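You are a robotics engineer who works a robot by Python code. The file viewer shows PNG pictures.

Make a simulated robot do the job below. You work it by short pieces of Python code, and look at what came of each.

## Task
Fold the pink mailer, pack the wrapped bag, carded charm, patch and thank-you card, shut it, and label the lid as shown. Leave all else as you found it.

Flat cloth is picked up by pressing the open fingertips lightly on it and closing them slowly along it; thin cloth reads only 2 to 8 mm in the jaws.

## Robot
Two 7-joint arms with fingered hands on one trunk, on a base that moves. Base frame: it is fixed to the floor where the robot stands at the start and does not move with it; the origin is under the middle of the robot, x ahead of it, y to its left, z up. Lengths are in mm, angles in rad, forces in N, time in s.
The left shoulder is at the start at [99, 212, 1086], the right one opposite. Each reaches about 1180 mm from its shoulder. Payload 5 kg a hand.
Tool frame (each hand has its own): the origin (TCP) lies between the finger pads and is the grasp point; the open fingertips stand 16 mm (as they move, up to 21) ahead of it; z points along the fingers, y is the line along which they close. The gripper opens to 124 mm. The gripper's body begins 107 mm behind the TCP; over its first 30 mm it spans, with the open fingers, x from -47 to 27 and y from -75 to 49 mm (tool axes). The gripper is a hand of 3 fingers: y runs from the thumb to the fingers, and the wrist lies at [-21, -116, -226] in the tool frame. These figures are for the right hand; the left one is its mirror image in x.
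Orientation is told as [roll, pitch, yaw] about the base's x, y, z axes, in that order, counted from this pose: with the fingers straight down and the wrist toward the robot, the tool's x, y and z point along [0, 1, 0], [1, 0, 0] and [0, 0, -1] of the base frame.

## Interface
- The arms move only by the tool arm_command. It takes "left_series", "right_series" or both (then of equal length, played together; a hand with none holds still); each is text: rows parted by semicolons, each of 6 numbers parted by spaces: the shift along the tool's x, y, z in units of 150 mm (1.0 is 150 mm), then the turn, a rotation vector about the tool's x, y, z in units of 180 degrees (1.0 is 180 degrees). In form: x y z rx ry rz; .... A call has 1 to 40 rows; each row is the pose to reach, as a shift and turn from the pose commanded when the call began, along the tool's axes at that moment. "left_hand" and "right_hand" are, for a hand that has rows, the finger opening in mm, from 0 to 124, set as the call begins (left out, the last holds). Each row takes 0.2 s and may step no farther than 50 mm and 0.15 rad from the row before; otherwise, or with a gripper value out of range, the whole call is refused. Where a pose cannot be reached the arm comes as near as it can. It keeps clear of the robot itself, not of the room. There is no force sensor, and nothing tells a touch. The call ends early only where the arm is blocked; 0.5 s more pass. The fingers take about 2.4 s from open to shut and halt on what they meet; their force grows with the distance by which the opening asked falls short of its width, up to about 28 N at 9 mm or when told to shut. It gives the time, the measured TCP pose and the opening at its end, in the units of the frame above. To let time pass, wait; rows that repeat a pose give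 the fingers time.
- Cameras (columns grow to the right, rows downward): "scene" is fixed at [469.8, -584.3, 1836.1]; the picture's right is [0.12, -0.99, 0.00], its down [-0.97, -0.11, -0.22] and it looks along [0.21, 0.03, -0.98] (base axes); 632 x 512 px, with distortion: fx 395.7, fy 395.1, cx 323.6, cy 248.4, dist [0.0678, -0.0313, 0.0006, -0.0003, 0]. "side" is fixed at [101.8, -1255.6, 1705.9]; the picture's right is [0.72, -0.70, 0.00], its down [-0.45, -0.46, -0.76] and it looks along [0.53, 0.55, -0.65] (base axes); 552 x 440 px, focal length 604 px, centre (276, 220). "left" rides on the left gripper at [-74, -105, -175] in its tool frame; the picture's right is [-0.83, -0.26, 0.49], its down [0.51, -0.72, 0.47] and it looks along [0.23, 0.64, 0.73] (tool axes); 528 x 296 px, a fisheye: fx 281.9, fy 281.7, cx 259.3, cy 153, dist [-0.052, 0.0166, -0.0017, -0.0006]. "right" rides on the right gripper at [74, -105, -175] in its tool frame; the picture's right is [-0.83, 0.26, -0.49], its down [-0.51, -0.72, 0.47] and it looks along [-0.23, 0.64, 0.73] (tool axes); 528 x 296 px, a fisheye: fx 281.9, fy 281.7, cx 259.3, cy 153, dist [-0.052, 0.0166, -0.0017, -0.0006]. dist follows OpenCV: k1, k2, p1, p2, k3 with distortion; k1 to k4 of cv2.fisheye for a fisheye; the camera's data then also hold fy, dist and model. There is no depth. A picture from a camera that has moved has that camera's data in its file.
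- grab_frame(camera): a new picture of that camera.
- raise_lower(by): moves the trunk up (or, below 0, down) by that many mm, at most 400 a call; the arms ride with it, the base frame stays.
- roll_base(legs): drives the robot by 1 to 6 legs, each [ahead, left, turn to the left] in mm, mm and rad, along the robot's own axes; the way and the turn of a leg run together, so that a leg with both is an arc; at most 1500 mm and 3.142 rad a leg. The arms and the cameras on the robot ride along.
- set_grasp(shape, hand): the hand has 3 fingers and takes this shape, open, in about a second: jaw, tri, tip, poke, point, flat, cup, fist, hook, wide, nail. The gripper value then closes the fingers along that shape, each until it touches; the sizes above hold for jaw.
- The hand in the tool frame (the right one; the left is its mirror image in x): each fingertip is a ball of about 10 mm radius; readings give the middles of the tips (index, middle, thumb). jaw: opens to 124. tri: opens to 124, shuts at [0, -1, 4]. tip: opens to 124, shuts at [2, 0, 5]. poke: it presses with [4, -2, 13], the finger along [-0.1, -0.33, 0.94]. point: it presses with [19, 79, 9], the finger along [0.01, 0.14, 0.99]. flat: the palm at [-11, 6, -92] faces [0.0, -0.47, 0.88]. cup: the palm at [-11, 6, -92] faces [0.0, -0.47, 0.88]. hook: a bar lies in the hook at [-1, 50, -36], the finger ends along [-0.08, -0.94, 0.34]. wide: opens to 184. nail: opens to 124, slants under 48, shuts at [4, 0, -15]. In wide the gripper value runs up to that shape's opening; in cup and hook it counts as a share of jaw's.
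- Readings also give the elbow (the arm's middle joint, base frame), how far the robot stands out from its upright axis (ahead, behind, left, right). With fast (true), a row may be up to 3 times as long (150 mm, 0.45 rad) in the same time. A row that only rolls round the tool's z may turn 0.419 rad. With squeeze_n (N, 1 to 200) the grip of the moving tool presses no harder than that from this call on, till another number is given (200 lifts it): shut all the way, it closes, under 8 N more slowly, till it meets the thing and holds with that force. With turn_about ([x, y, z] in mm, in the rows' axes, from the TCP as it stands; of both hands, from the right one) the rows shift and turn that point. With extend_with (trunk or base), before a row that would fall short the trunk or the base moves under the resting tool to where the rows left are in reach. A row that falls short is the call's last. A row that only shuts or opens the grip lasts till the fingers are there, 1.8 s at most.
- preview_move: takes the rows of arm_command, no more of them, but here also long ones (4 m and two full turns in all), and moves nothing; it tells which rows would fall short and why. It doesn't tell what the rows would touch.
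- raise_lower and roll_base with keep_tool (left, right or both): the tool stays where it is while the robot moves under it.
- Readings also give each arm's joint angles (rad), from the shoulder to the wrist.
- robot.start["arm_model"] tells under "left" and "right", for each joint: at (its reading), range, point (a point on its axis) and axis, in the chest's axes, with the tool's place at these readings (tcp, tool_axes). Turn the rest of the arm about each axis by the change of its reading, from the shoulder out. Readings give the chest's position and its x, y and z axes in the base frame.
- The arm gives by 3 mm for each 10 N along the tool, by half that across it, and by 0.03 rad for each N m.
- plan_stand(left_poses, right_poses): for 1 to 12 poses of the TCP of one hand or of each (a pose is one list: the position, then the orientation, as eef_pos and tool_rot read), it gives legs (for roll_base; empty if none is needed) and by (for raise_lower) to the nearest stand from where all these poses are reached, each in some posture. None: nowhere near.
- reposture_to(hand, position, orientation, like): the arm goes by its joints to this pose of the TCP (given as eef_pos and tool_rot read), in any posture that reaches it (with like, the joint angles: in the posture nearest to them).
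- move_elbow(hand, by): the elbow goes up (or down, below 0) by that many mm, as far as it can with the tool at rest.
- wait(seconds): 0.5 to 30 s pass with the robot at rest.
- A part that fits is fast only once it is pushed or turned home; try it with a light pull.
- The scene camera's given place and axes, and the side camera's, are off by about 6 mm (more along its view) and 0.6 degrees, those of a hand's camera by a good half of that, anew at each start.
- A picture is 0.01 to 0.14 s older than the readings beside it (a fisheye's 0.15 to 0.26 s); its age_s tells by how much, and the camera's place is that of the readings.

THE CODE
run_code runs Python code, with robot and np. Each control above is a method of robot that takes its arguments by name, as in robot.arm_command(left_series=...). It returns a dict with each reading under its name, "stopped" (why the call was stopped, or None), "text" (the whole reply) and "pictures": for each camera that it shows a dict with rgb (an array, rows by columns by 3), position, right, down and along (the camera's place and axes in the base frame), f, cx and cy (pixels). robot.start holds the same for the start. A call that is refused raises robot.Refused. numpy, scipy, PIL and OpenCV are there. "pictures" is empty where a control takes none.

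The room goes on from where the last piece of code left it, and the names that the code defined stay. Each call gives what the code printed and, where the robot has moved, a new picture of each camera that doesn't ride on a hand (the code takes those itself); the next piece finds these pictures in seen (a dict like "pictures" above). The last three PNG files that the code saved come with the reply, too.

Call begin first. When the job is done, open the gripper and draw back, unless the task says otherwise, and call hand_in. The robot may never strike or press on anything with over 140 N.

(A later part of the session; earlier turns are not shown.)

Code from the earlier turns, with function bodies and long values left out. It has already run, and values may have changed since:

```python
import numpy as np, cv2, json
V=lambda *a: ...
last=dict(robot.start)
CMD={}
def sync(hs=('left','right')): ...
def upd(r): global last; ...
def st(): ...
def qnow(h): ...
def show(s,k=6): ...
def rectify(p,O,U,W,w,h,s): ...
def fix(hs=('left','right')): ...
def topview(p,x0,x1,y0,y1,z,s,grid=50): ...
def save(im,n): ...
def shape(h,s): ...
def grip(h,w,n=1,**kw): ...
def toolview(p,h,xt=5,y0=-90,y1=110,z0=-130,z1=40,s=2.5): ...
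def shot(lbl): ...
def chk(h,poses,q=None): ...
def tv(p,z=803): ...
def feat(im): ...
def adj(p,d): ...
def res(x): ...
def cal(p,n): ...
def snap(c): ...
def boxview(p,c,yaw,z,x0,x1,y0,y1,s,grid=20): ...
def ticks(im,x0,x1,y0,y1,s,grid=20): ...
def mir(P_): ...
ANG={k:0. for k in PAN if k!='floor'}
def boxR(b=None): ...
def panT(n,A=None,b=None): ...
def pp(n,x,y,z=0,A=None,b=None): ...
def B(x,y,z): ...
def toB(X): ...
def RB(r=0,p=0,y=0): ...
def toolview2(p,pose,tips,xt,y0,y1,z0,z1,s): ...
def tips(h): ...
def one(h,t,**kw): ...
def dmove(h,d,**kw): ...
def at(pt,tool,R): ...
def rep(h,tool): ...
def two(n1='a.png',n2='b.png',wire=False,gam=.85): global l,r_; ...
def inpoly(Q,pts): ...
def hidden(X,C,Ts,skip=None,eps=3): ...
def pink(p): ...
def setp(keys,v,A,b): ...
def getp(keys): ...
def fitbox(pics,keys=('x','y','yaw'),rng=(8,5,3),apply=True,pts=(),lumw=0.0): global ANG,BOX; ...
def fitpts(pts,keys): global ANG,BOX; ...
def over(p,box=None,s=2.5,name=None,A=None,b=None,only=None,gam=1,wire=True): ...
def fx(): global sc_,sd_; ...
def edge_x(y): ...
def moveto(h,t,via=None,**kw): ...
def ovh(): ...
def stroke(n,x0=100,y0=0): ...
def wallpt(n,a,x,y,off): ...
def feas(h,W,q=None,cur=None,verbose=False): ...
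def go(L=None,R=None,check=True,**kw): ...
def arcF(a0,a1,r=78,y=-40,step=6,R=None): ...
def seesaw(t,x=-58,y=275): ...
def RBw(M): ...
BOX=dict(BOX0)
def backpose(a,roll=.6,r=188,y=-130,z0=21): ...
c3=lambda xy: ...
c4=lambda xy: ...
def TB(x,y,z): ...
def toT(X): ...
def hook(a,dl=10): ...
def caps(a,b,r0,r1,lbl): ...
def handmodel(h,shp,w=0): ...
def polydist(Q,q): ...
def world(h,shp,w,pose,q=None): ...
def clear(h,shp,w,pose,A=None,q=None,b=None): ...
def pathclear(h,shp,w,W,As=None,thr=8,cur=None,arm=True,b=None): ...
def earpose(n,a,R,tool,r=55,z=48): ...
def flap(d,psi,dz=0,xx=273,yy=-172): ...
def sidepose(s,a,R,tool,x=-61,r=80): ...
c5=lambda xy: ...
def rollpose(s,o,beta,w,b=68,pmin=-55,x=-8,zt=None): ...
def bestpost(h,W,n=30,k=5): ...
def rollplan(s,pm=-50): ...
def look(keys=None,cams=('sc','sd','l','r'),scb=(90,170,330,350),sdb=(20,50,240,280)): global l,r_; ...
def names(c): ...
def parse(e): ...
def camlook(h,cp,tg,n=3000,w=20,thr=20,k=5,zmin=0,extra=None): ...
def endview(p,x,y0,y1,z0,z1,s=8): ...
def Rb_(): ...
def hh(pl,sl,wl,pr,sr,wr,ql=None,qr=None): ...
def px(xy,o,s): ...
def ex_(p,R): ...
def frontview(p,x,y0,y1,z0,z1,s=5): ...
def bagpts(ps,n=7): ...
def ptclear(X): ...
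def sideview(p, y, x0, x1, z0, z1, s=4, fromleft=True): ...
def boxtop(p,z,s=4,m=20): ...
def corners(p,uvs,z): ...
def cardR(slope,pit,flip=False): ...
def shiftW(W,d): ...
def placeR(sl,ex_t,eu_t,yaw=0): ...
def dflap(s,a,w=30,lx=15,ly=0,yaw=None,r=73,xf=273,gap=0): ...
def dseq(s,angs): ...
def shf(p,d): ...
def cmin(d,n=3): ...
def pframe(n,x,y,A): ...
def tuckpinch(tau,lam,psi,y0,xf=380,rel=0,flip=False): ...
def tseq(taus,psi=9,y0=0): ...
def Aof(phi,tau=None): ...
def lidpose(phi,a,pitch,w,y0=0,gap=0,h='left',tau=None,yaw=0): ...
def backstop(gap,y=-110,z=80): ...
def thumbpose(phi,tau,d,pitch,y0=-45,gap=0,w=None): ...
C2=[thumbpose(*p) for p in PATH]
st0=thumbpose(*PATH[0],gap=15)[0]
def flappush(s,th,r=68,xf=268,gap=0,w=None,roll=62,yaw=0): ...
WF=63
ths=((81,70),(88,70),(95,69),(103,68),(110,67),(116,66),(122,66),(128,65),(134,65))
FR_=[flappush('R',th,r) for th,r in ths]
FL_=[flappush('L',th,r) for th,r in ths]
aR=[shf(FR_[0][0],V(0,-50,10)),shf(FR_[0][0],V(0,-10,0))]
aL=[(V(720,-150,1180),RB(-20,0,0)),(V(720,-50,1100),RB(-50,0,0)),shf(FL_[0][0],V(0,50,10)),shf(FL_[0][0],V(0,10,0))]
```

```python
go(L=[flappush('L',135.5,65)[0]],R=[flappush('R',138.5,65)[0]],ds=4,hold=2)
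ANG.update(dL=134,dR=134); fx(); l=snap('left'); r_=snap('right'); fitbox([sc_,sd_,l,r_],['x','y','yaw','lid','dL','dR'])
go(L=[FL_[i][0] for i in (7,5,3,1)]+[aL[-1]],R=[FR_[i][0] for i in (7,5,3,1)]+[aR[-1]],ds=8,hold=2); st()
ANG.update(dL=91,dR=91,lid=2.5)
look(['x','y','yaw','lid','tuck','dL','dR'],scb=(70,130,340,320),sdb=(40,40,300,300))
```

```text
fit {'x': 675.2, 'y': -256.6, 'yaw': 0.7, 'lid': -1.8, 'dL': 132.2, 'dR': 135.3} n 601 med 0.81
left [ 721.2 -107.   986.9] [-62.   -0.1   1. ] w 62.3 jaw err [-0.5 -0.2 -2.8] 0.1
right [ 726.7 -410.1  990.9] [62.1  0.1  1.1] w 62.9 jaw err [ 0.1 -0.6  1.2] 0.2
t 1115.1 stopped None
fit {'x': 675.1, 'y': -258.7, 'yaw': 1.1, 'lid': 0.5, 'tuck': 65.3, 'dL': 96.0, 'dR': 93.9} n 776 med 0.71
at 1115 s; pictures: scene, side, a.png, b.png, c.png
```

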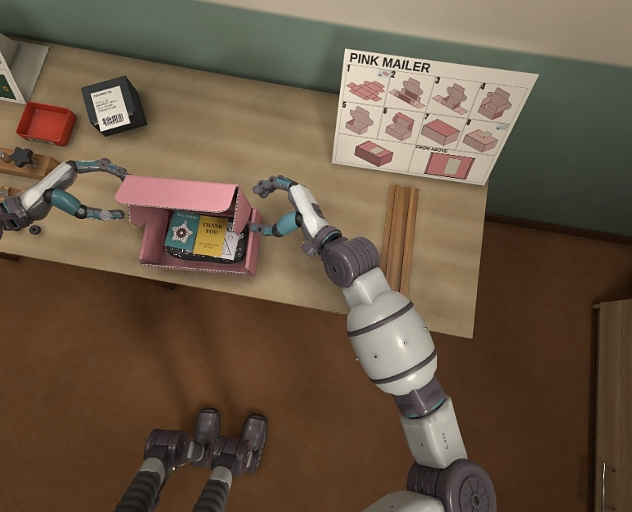

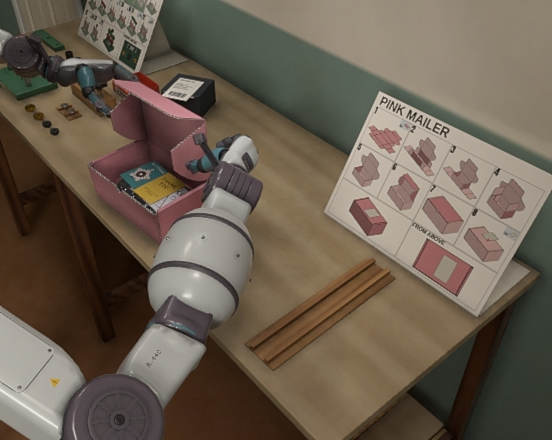

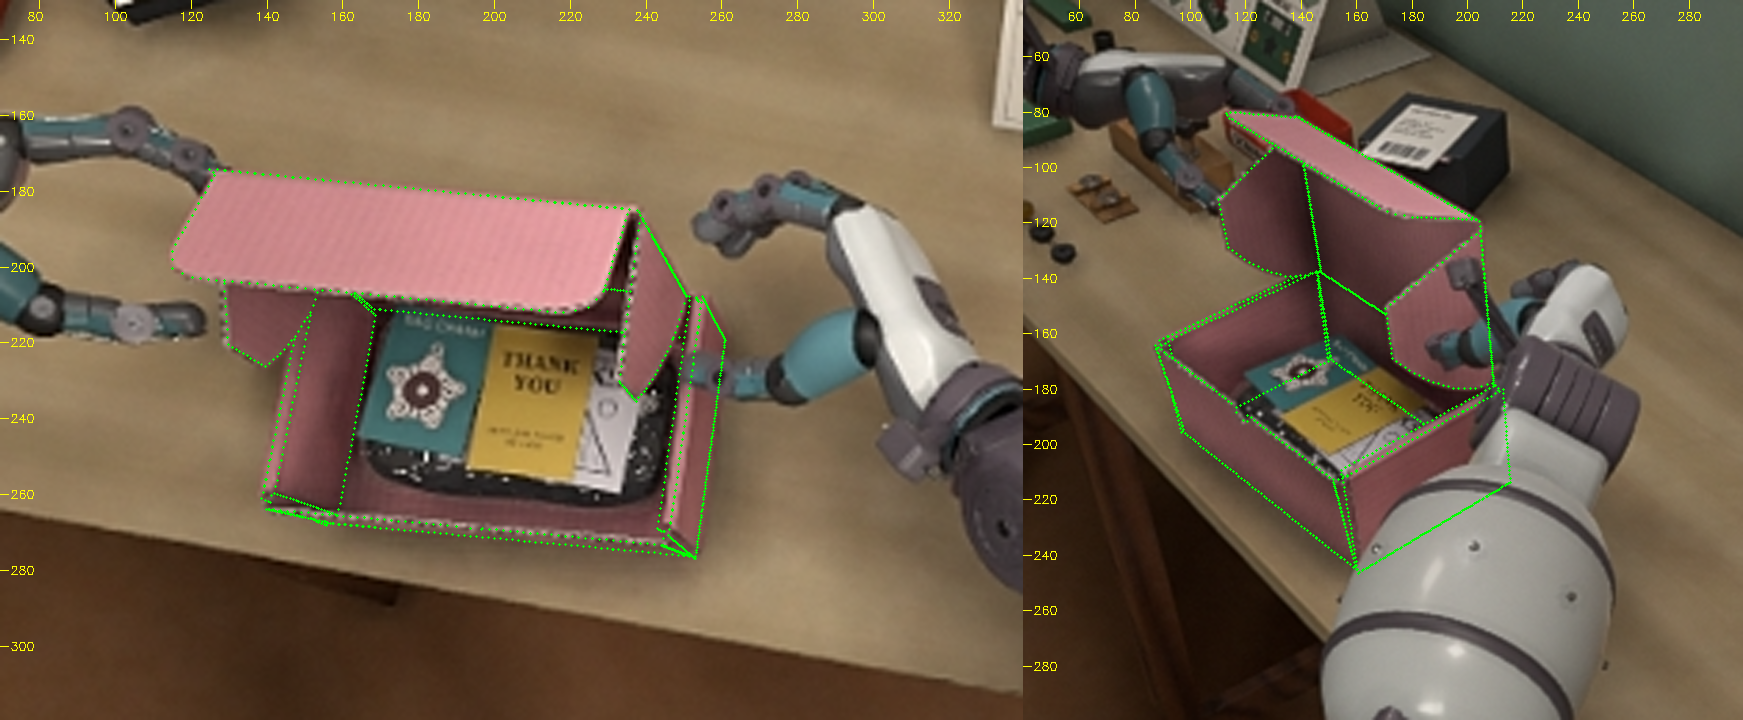

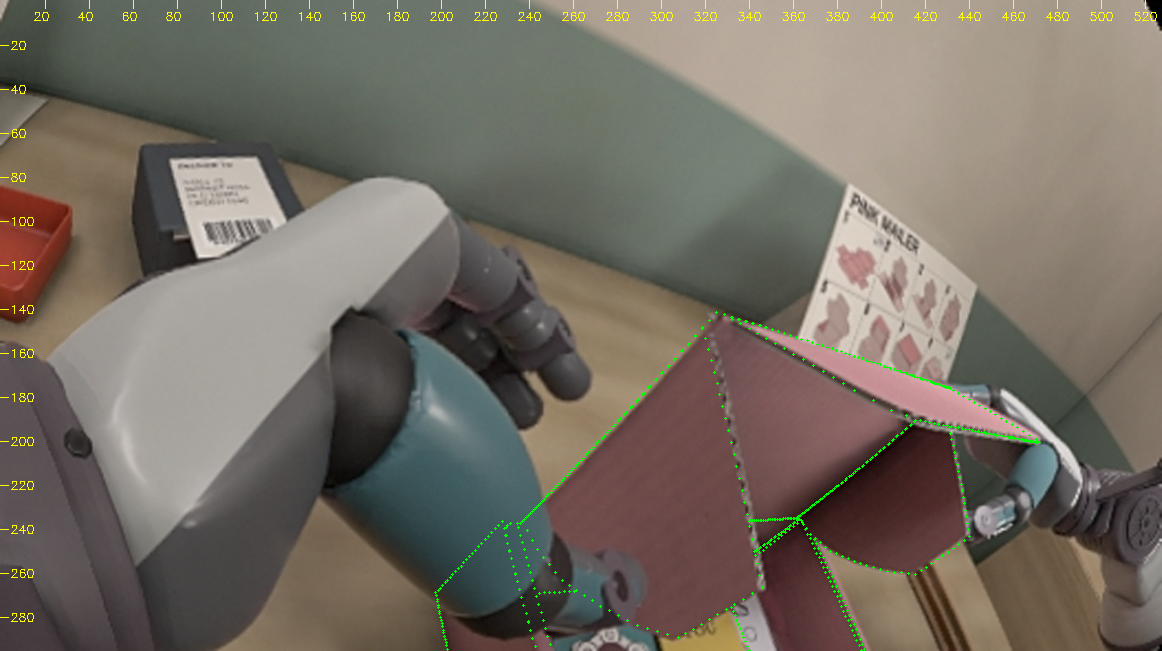

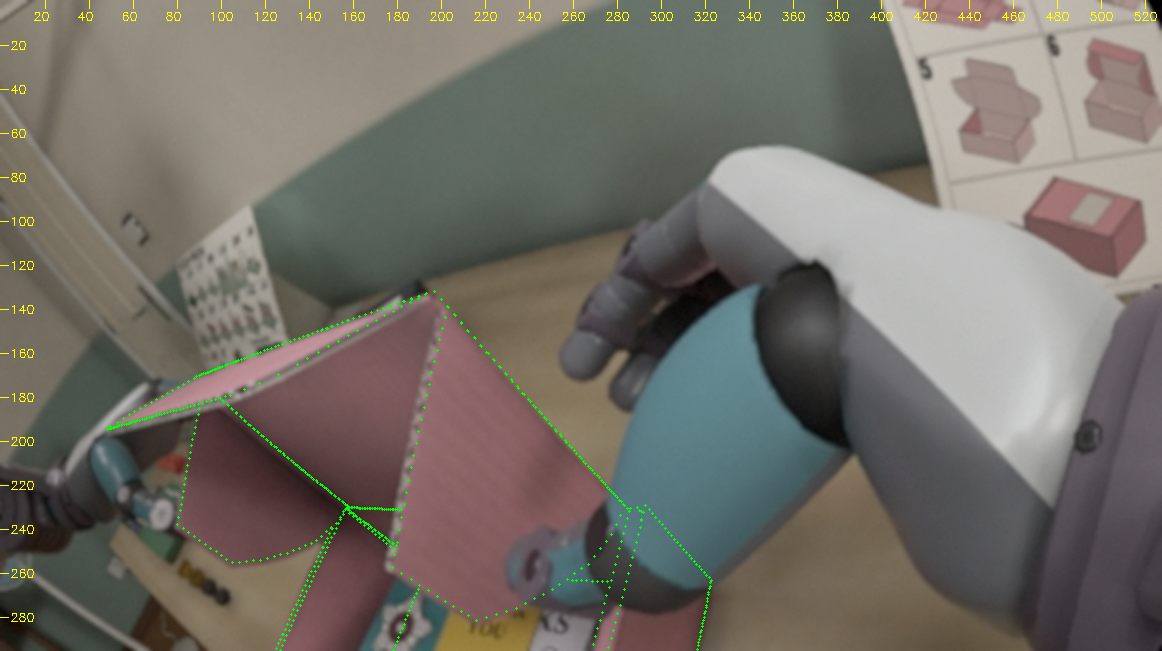

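```python
im=boxtop(sc_,52); print(type(im))
try: save(im,'a.png')
except Exception as e: print(e)
im=boxtop(sd_,52)
try: save(im,'b.png')
except Exception as e: print(e)
```

```text
<class 'numpy.ndarray'>
at 1115 s; pictures: a.png, b.png
```

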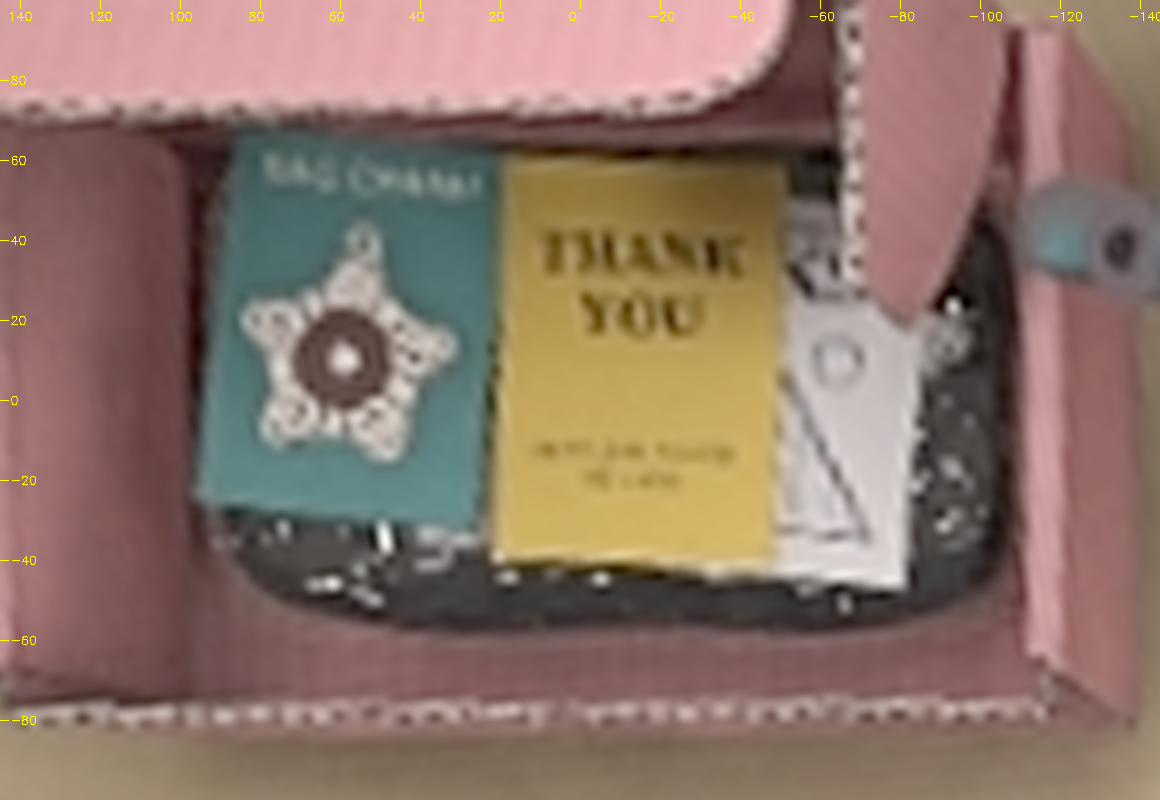

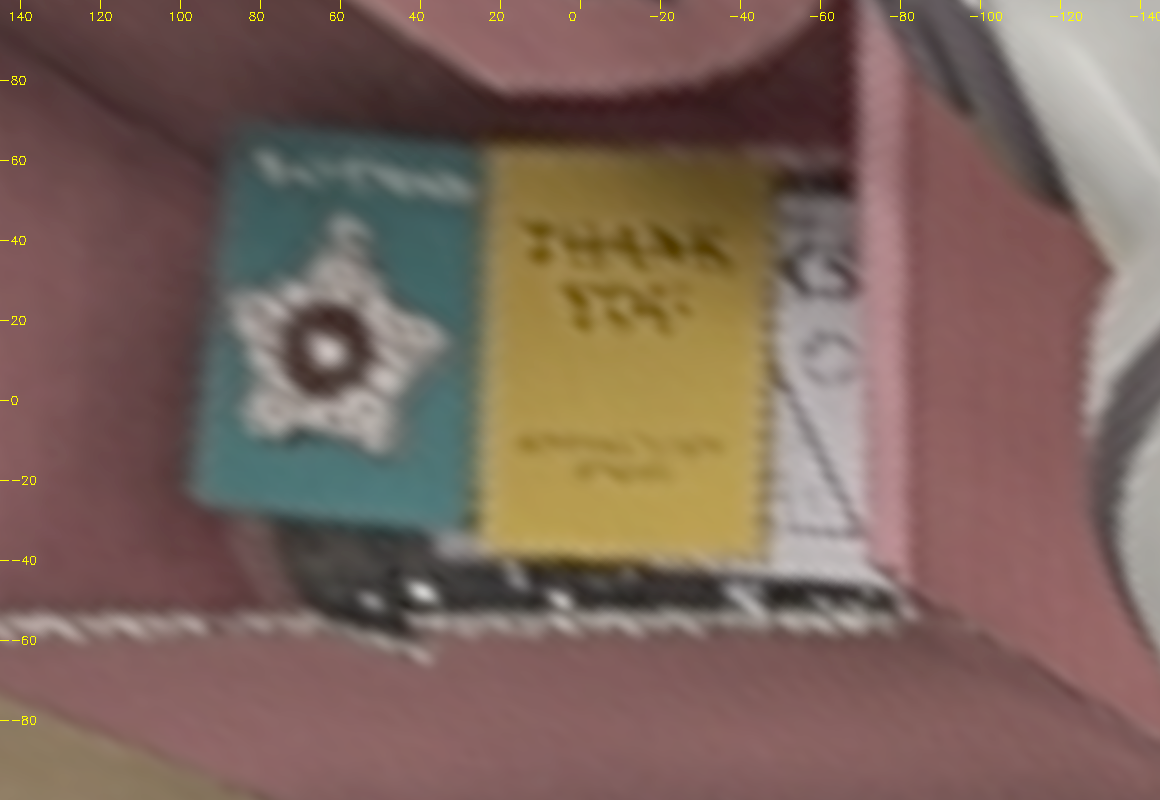

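```python
ANG.update(dL=95.7,dR=94); BOX['c'][:2]=(675.5,-258.7)
def flapout(th,gap=0,r=74,xf=268):
    A=dict(ANG);A['dL']=th; R=RB(0,-50,10)
    P=pp('dL',xf,116.5+r,11+gap,A)
    return (P-R@V(15.5,7,4.5),R),A
p0=flapout(95.7,gap=12)[0]
aO=[shf(aL[-1],V(0,50,10)),(V(660,-60,1060),RB(-30,-25,5)),shf(p0,V(-70,0,30)),p0]
FO=[flapout(t) for t in (95.7,85,75,65,55)]
print(feas('left',aO+[f[0] for f in FO],verbose=True))
pathclear('left','jaw',30,aO[:-1],thr=15); pathclear('left','jaw',0,aO[-1:],cur=aO[-2],thr=15)
for f in FO: print(np.round(toB(f[0][0])),cmin(clear('left','jaw',0,f[0],f[1]),4))
Rpark=(V(700,-480,1000),RB(62,0,0))
print([round(float(hh(p,'jaw',0,Rpark,'jaw',63)[0])) for p in aO])
```

```text
infeasible left waypoint 1 [2.53, 1.15, -2.57, 2.2, 2.86, 0.4, -0.39]
False
left clear: 
left clear: middletip/dL 10@0, middle2/dL 10@0
[ -0.  82. 189.] [('middle2', 'dL', -1.4), ('middletip', 'dL', -0.9), ('thumbtip', 'dL', 16.3), ('middle1', 'dL', 19.4)]
[ -3.  95. 189.] [('middle2', 'dL', -1.3), ('middletip', 'dL', -1.1), ('thumbtip', 'dL', 17.9), ('middle1', 'dL', 19.9)]
[ -2. 108. 189.] [('middletip', 'dL', -1.4), ('middle2', 'dL', -1.2), ('thumbtip', 'dL', 18.8), ('indextip', 'dL', 20.3)]
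[  0. 121. 189.] [('middletip', 'dL', -1.7), ('middle2', 'dL', -1.1), ('indextip', 'dL', 17.9), ('thumbtip', 'dL', 19.2)]
[  5. 133. 189.] [('middletip', 'dL', -2.0), ('middle2', 'dL', -0.9), ('indextip', 'dL', 15.0), ('index2', 'dL', 18.8)]
[386, 393, 267, 212]
at 1115 s; pictures: none, as the robot has not moved
```

```python
go(L=[aO[0]],R=[shf(aR[-1],V(0,-40,10)),Rpark])
print(np.round(qnow('left'),2),last['left_elbow'])
for mid in ((V(700,-40,1080),RB(-30,0,0)),(V(700,-40,1080),RB(-35,5,-20)),(V(680,-40,1080),RB(-10,0,-10))):
    print(feas('left',[mid,(V(640,-110,1080),RB(0,-25,5))]+aO[2:]+[f[0] for f in FO],verbose=True))
```

```text
[ 1.7  1.2 -1.6  1.9  2.2 -0.1  0.4] [264.7, 402.9, 1216.4]
infeasible left waypoint 2 [2.41, 0.06, -2.57, 2.41, 0.46, -2.01, 2.79]
False
left ok margin 0.01 lowest elbow 1085 [1.5, 0.8, -1.68, 2.29, -0.48, -1.74, 1.69]
True
infeasible left waypoint 2 [2.41, 0.06, -2.57, 2.41, 0.46, -2.01, 2.79]
False
at 1117 s; pictures: scene, side
```

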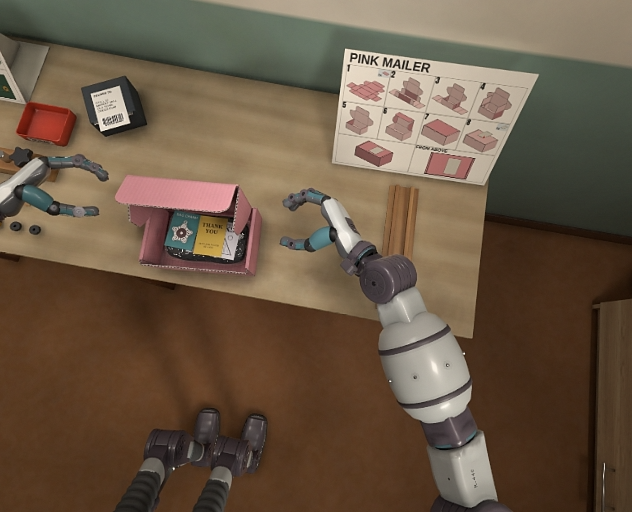

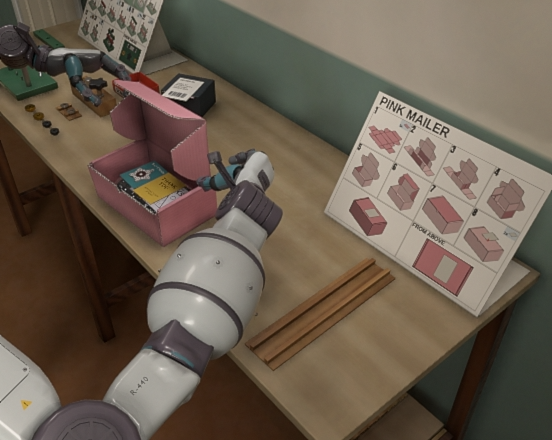

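```python
aO=[(V(700,-40,1080),RB(-35,5,-20)),(V(640,-90,1050),RB(0,-25,0)),shf(p0,V(-45,0,10)),p0]
print(feas('left',aO+[f[0] for f in FO],verbose=True))
go(L=aO[:1],lh=0); grip('left',0,n=1)
pathclear('left','jaw',0,aO[1:],thr=15)
go(L=aO[1:3]); upd(robot.wait(seconds=0.5)); fix(['left'])
go(L=aO[3:],ds=10)
go(L=[f[0] for f in FO[:3]],ds=5,hold=2)
ANG['dL']=75; fx(); l=snap('left'); r_=snap('right'); fitbox([sc_,sd_,l,r_],['x','y','yaw','lid','dL'])
go(L=[FO[1][0],FO[0][0],p0],ds=6,hold=2)
ANG['dL']=94
look(['x','y','yaw','lid','dL','dR'],scb=(70,130,340,320),sdb=(40,40,300,300))
```

```text
left ok margin 0.01 lowest elbow 1136 [1.68, 0.78, -1.88, 2.29, -0.41, -1.8, 1.82]
True
left clear: middle2/dL 9@2, middletip/dL 9@2, indextip/dL 10@1
fit {'x': 676.3, 'y': -258.6, 'yaw': 1.0, 'lid': 0.5, 'dL': 74.5} n 763 med 0.74
fit {'x': 675.1, 'y': -260.2, 'yaw': 1.1, 'lid': 0.2, 'dL': 83.8, 'dR': 97.5} n 728 med 0.53
at 1130 s; pictures: scene, side, a.png, b.png, c.png
```

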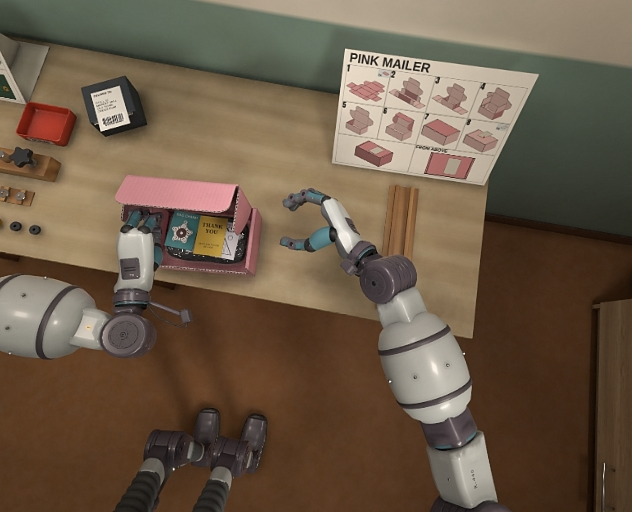

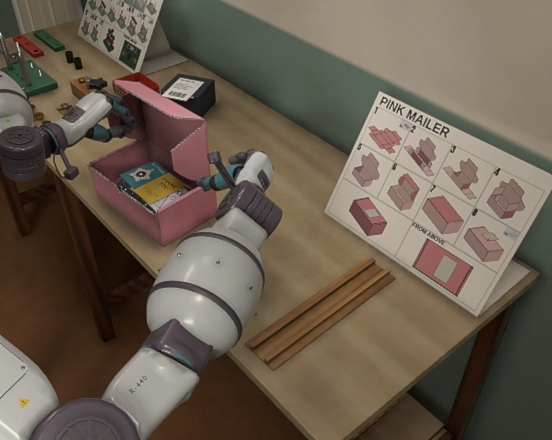

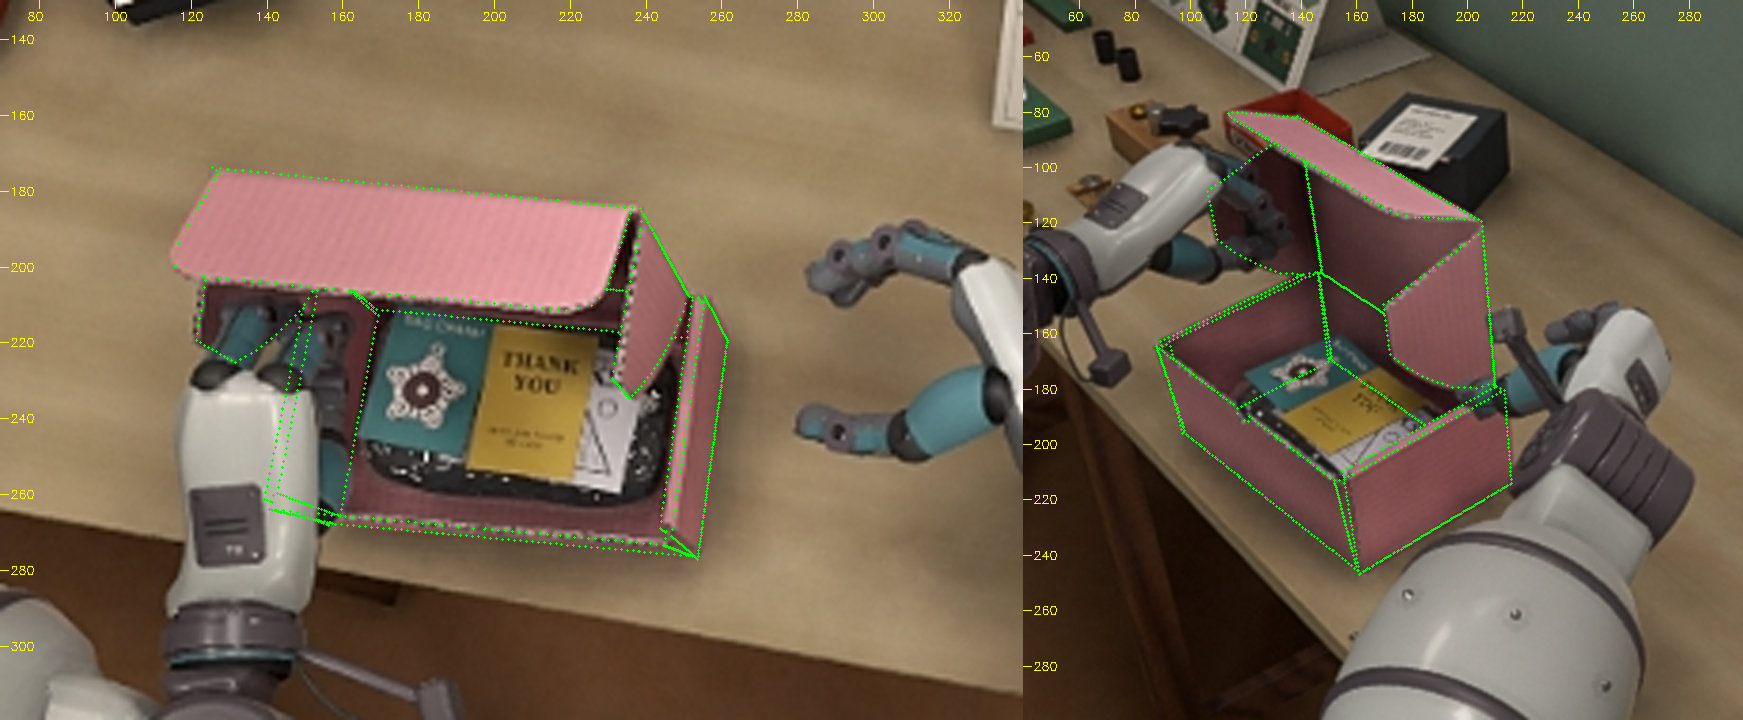

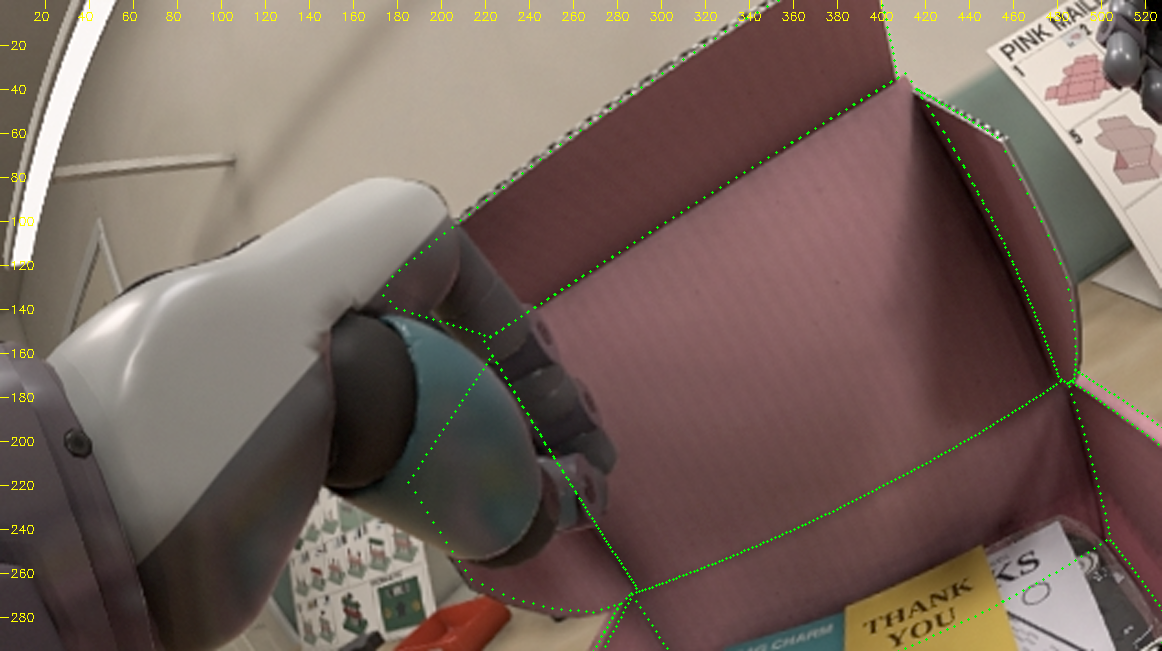

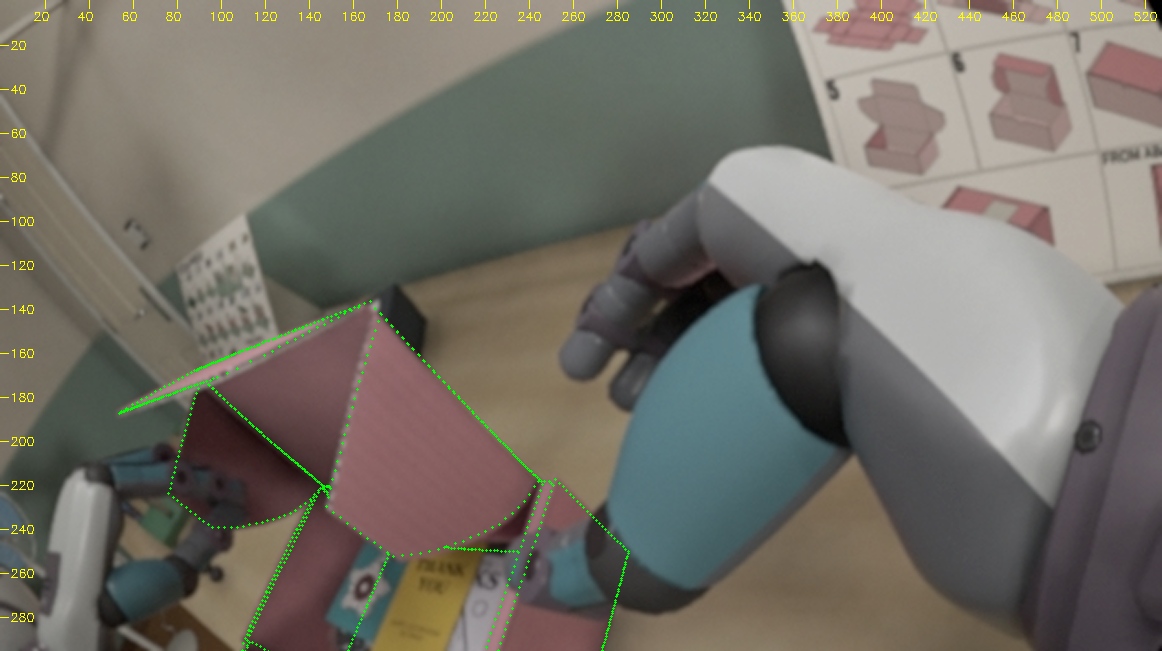

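```python
BOX['c'][:2]=(675.5,-259);BOX['yaw']=1.0;ANG.update(dL=85,dR=95,lid=0.4)
def flapoutR(th,gap=0,r=74,xf=268):
    A=dict(ANG);A['dR']=th; R=RB(0,-48,-12)
    P=pp('dR',xf,-116.5-r,11+gap,A)
    return (P-R@V(-8,7,4.5),R),A
q0=flapoutR(95,gap=12)[0]; q1,Aq=flapoutR(92.5)
print(last['left_fingertips'],feas('left',[q0,q1],verbose=True)); pathclear('left','jaw',0,[q0],thr=15); print(cmin(clear('left','jaw',0,q1,Aq),4),hh(q1,'jaw',0,CMD['right'],'jaw',63))
go(L=[q0],ds=20); upd(robot.wait(seconds=0.5)); fix(['left'])
go(L=[q1],ds=2.5,hold=2); st(); print(np.round([toB(t) for t in tips('left')],1))
go(L=[q0],ds=6,hold=1)
ANG['dR']=92.5
look(['x','y','yaw','lid','dL','dR'],scb=(70,130,340,320),sdb=(40,40,300,300))
```

```text
left ok margin 0.21 lowest elbow 1130 [1.64, 0.47, -1.81, 2.15, -0.37, -1.56, 1.72]
[[-7.0, 5.4, 5.1], [14.3, 1.9, 3.1], [1.9, -6.2, 2.1]] True
left clear: index2/dR 11@0, indextip/dR 12@0
[('indextip', 'dR', -0.4), ('index2', 'dR', -0.3), ('thumbtip', 'dR', 9.8), ('index1', 'dR', 12.0)] (np.float64(97.70505155770284), 'index2', 'thumbtip')
left [ 675.2 -350.5  986.6] [ -0.2 -48.  -11.3] w 0.1 jaw err [ 0.2  1.3 -2.5] 0.5
right [ 700.9 -481.4 1001.6] [62.1  0.1  1.1] w 62.9 jaw err [ 0.9 -1.4  1.6] 0.2
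t 1134.9 stopped None
[[  3.8 -99.9 187.4]
 [  4.7 -78.3 186.1]
 [ -4.  -89.1 180.8]]
fit {'x': 676.1, 'y': -258.1, 'yaw': 1.3, 'lid': 0.4, 'dL': 85.7, 'dR': 92.4} n 691 med 0.59
at 1136 s; pictures: scene, side, a.png, b.png, c.png
```

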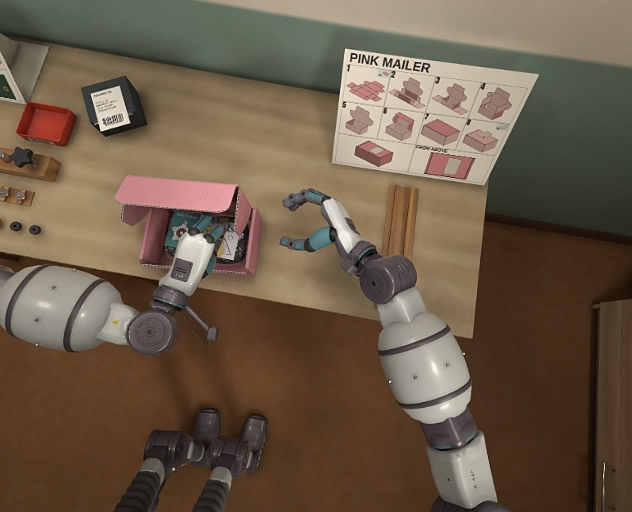

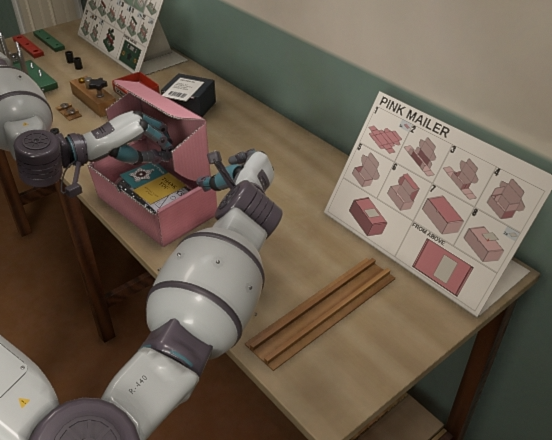

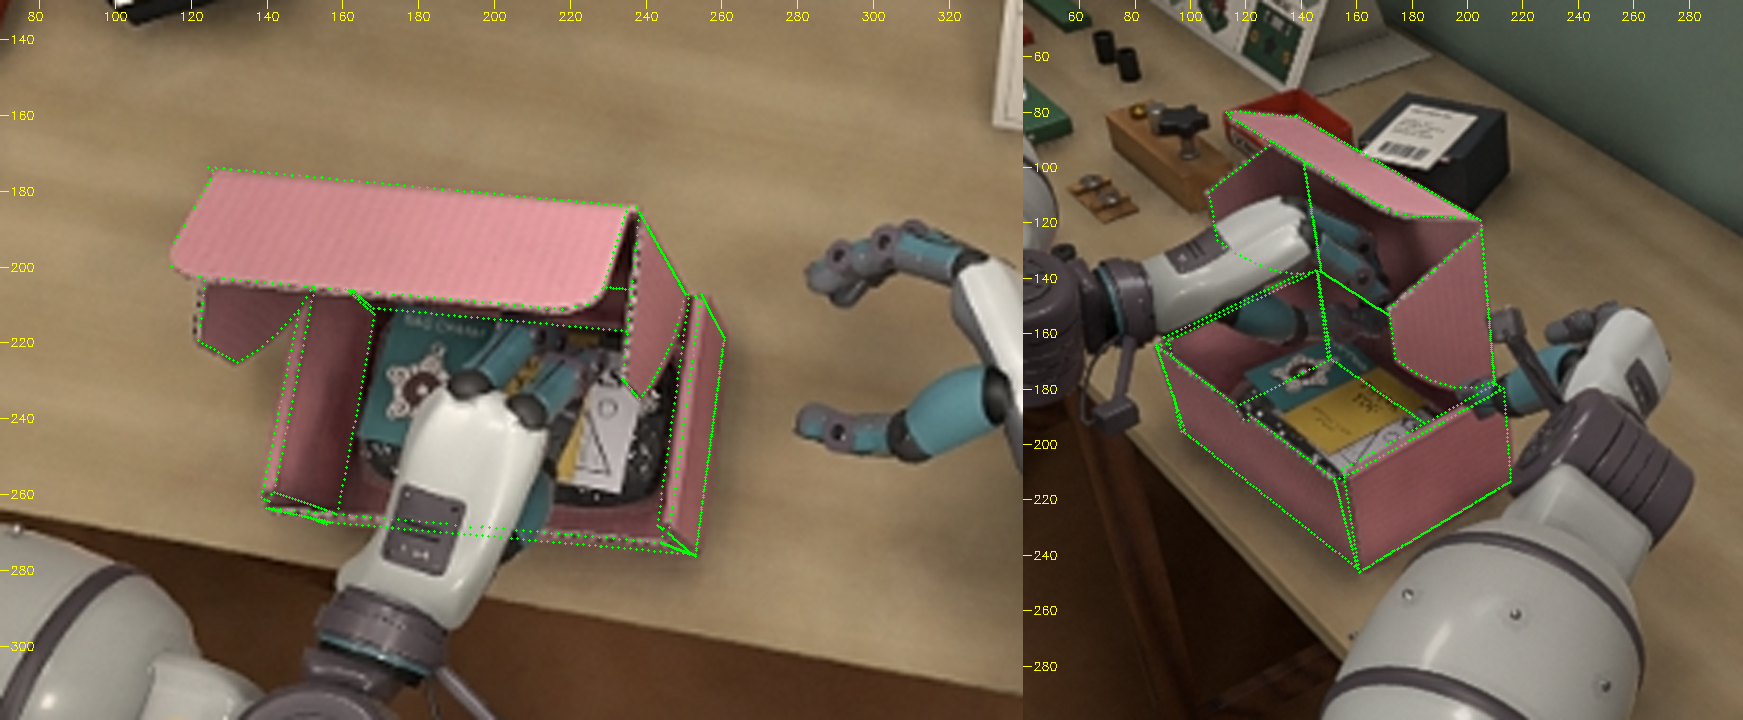

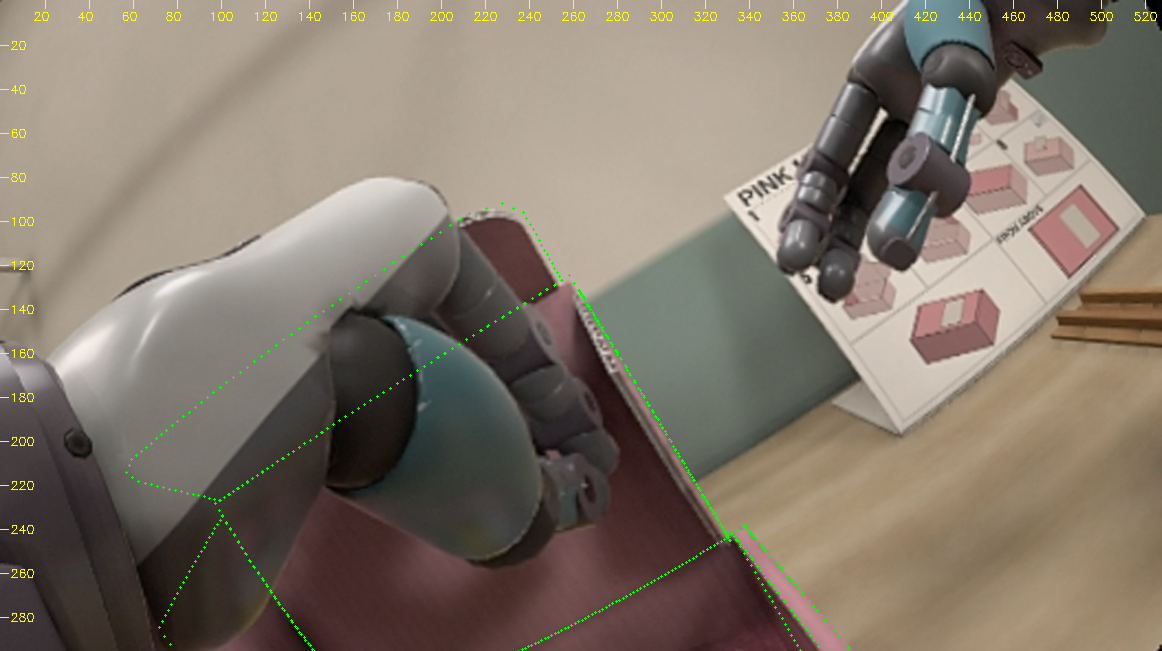

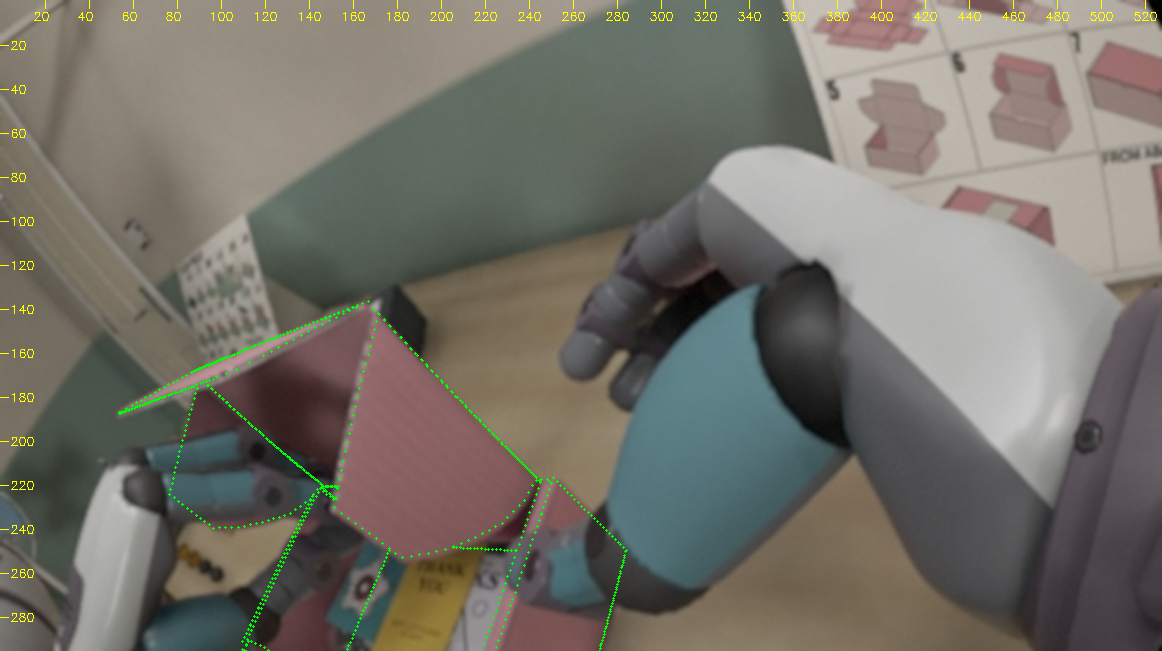

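```python
BOX['c'][:2]=(675.7,-258.7)
go(L=[shf(q1,V(0,-2.5,0))],ds=2.5,hold=2); print(np.round([toB(t) for t in tips('left')],1))
go(L=[q0],ds=6)
def flapinL(th,gap=0,r=74,xf=268):
    A=dict(ANG);A['dL']=th; R=RB(0,-45,-15)
    P=pp('dL',xf,116.5+r,-11-gap,A)
    return (P-R@V(-7.5,6,4.5),R),A
u0=flapinL(85,gap=12)[0]; u1,Au=flapinL(92.5)
Wm=[shf(q0,V(-5,60,0)),(B(-48,20,200),RB(0,-42,-15)),(B(-48,150,200),RB(0,-42,-15)),u0]
print(feas('left',Wm+[u1],verbose=True)); pathclear('left','jaw',0,Wm,thr=15); print(cmin(clear('left','jaw',0,u1,Au),4))
go(L=Wm,ds=20); upd(robot.wait(seconds=0.5)); fix(['left'])
go(L=[u1],ds=2.5,hold=2); st(); print(np.round([toB(t) for t in tips('left')],1))
go(L=[u0],ds=6,hold=1)
ANG['dR']=92.5;ANG['dL']=92
look(['x','y','yaw','lid','dL','dR'],scb=(70,130,340,320),sdb=(40,40,300,300))
```

```text
[[   2.7 -103.   188.8]
 [   3.7  -81.4  187.5]
 [  -5.1  -92.1  182.2]]
left ok margin 0.07 lowest elbow 1150 [1.72, 1.03, -1.9, 2.33, -0.46, -1.14, 1.83]
True
left clear: indextip/dL 8@3, index2/dL 10@3, middletip/dL 12@2, middle2/dL 13@2
[('indextip', 'dL', -1.4), ('index2', 'dL', -0.7), ('thumbtip', 'dL', 10.7), ('index1', 'dL', 13.1)]
left [ 670.4 -125.6  989.6] [  0.2 -45.  -13.9] w 0.1 jaw err [-0.1 -0.2 -0.5] 0.2
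right [ 701.  -481.5 1001.8] [62.1  0.1  1.1] w 62.9 jaw err [ 1.  -1.5  1.8] 0.2
t 1146.0 stopped None
[[  3.1 124.5 190. ]
 [  4.9 146.1 189. ]
 [ -4.6 135.8 183.9]]
fit {'x': 677.1, 'y': -256.2, 'yaw': 1.5, 'lid': 0.8, 'dL': 95.3, 'dR': 87.3} n 891 med 0.75
at 1147 s; pictures: scene, side, a.png, b.png, c.png
```

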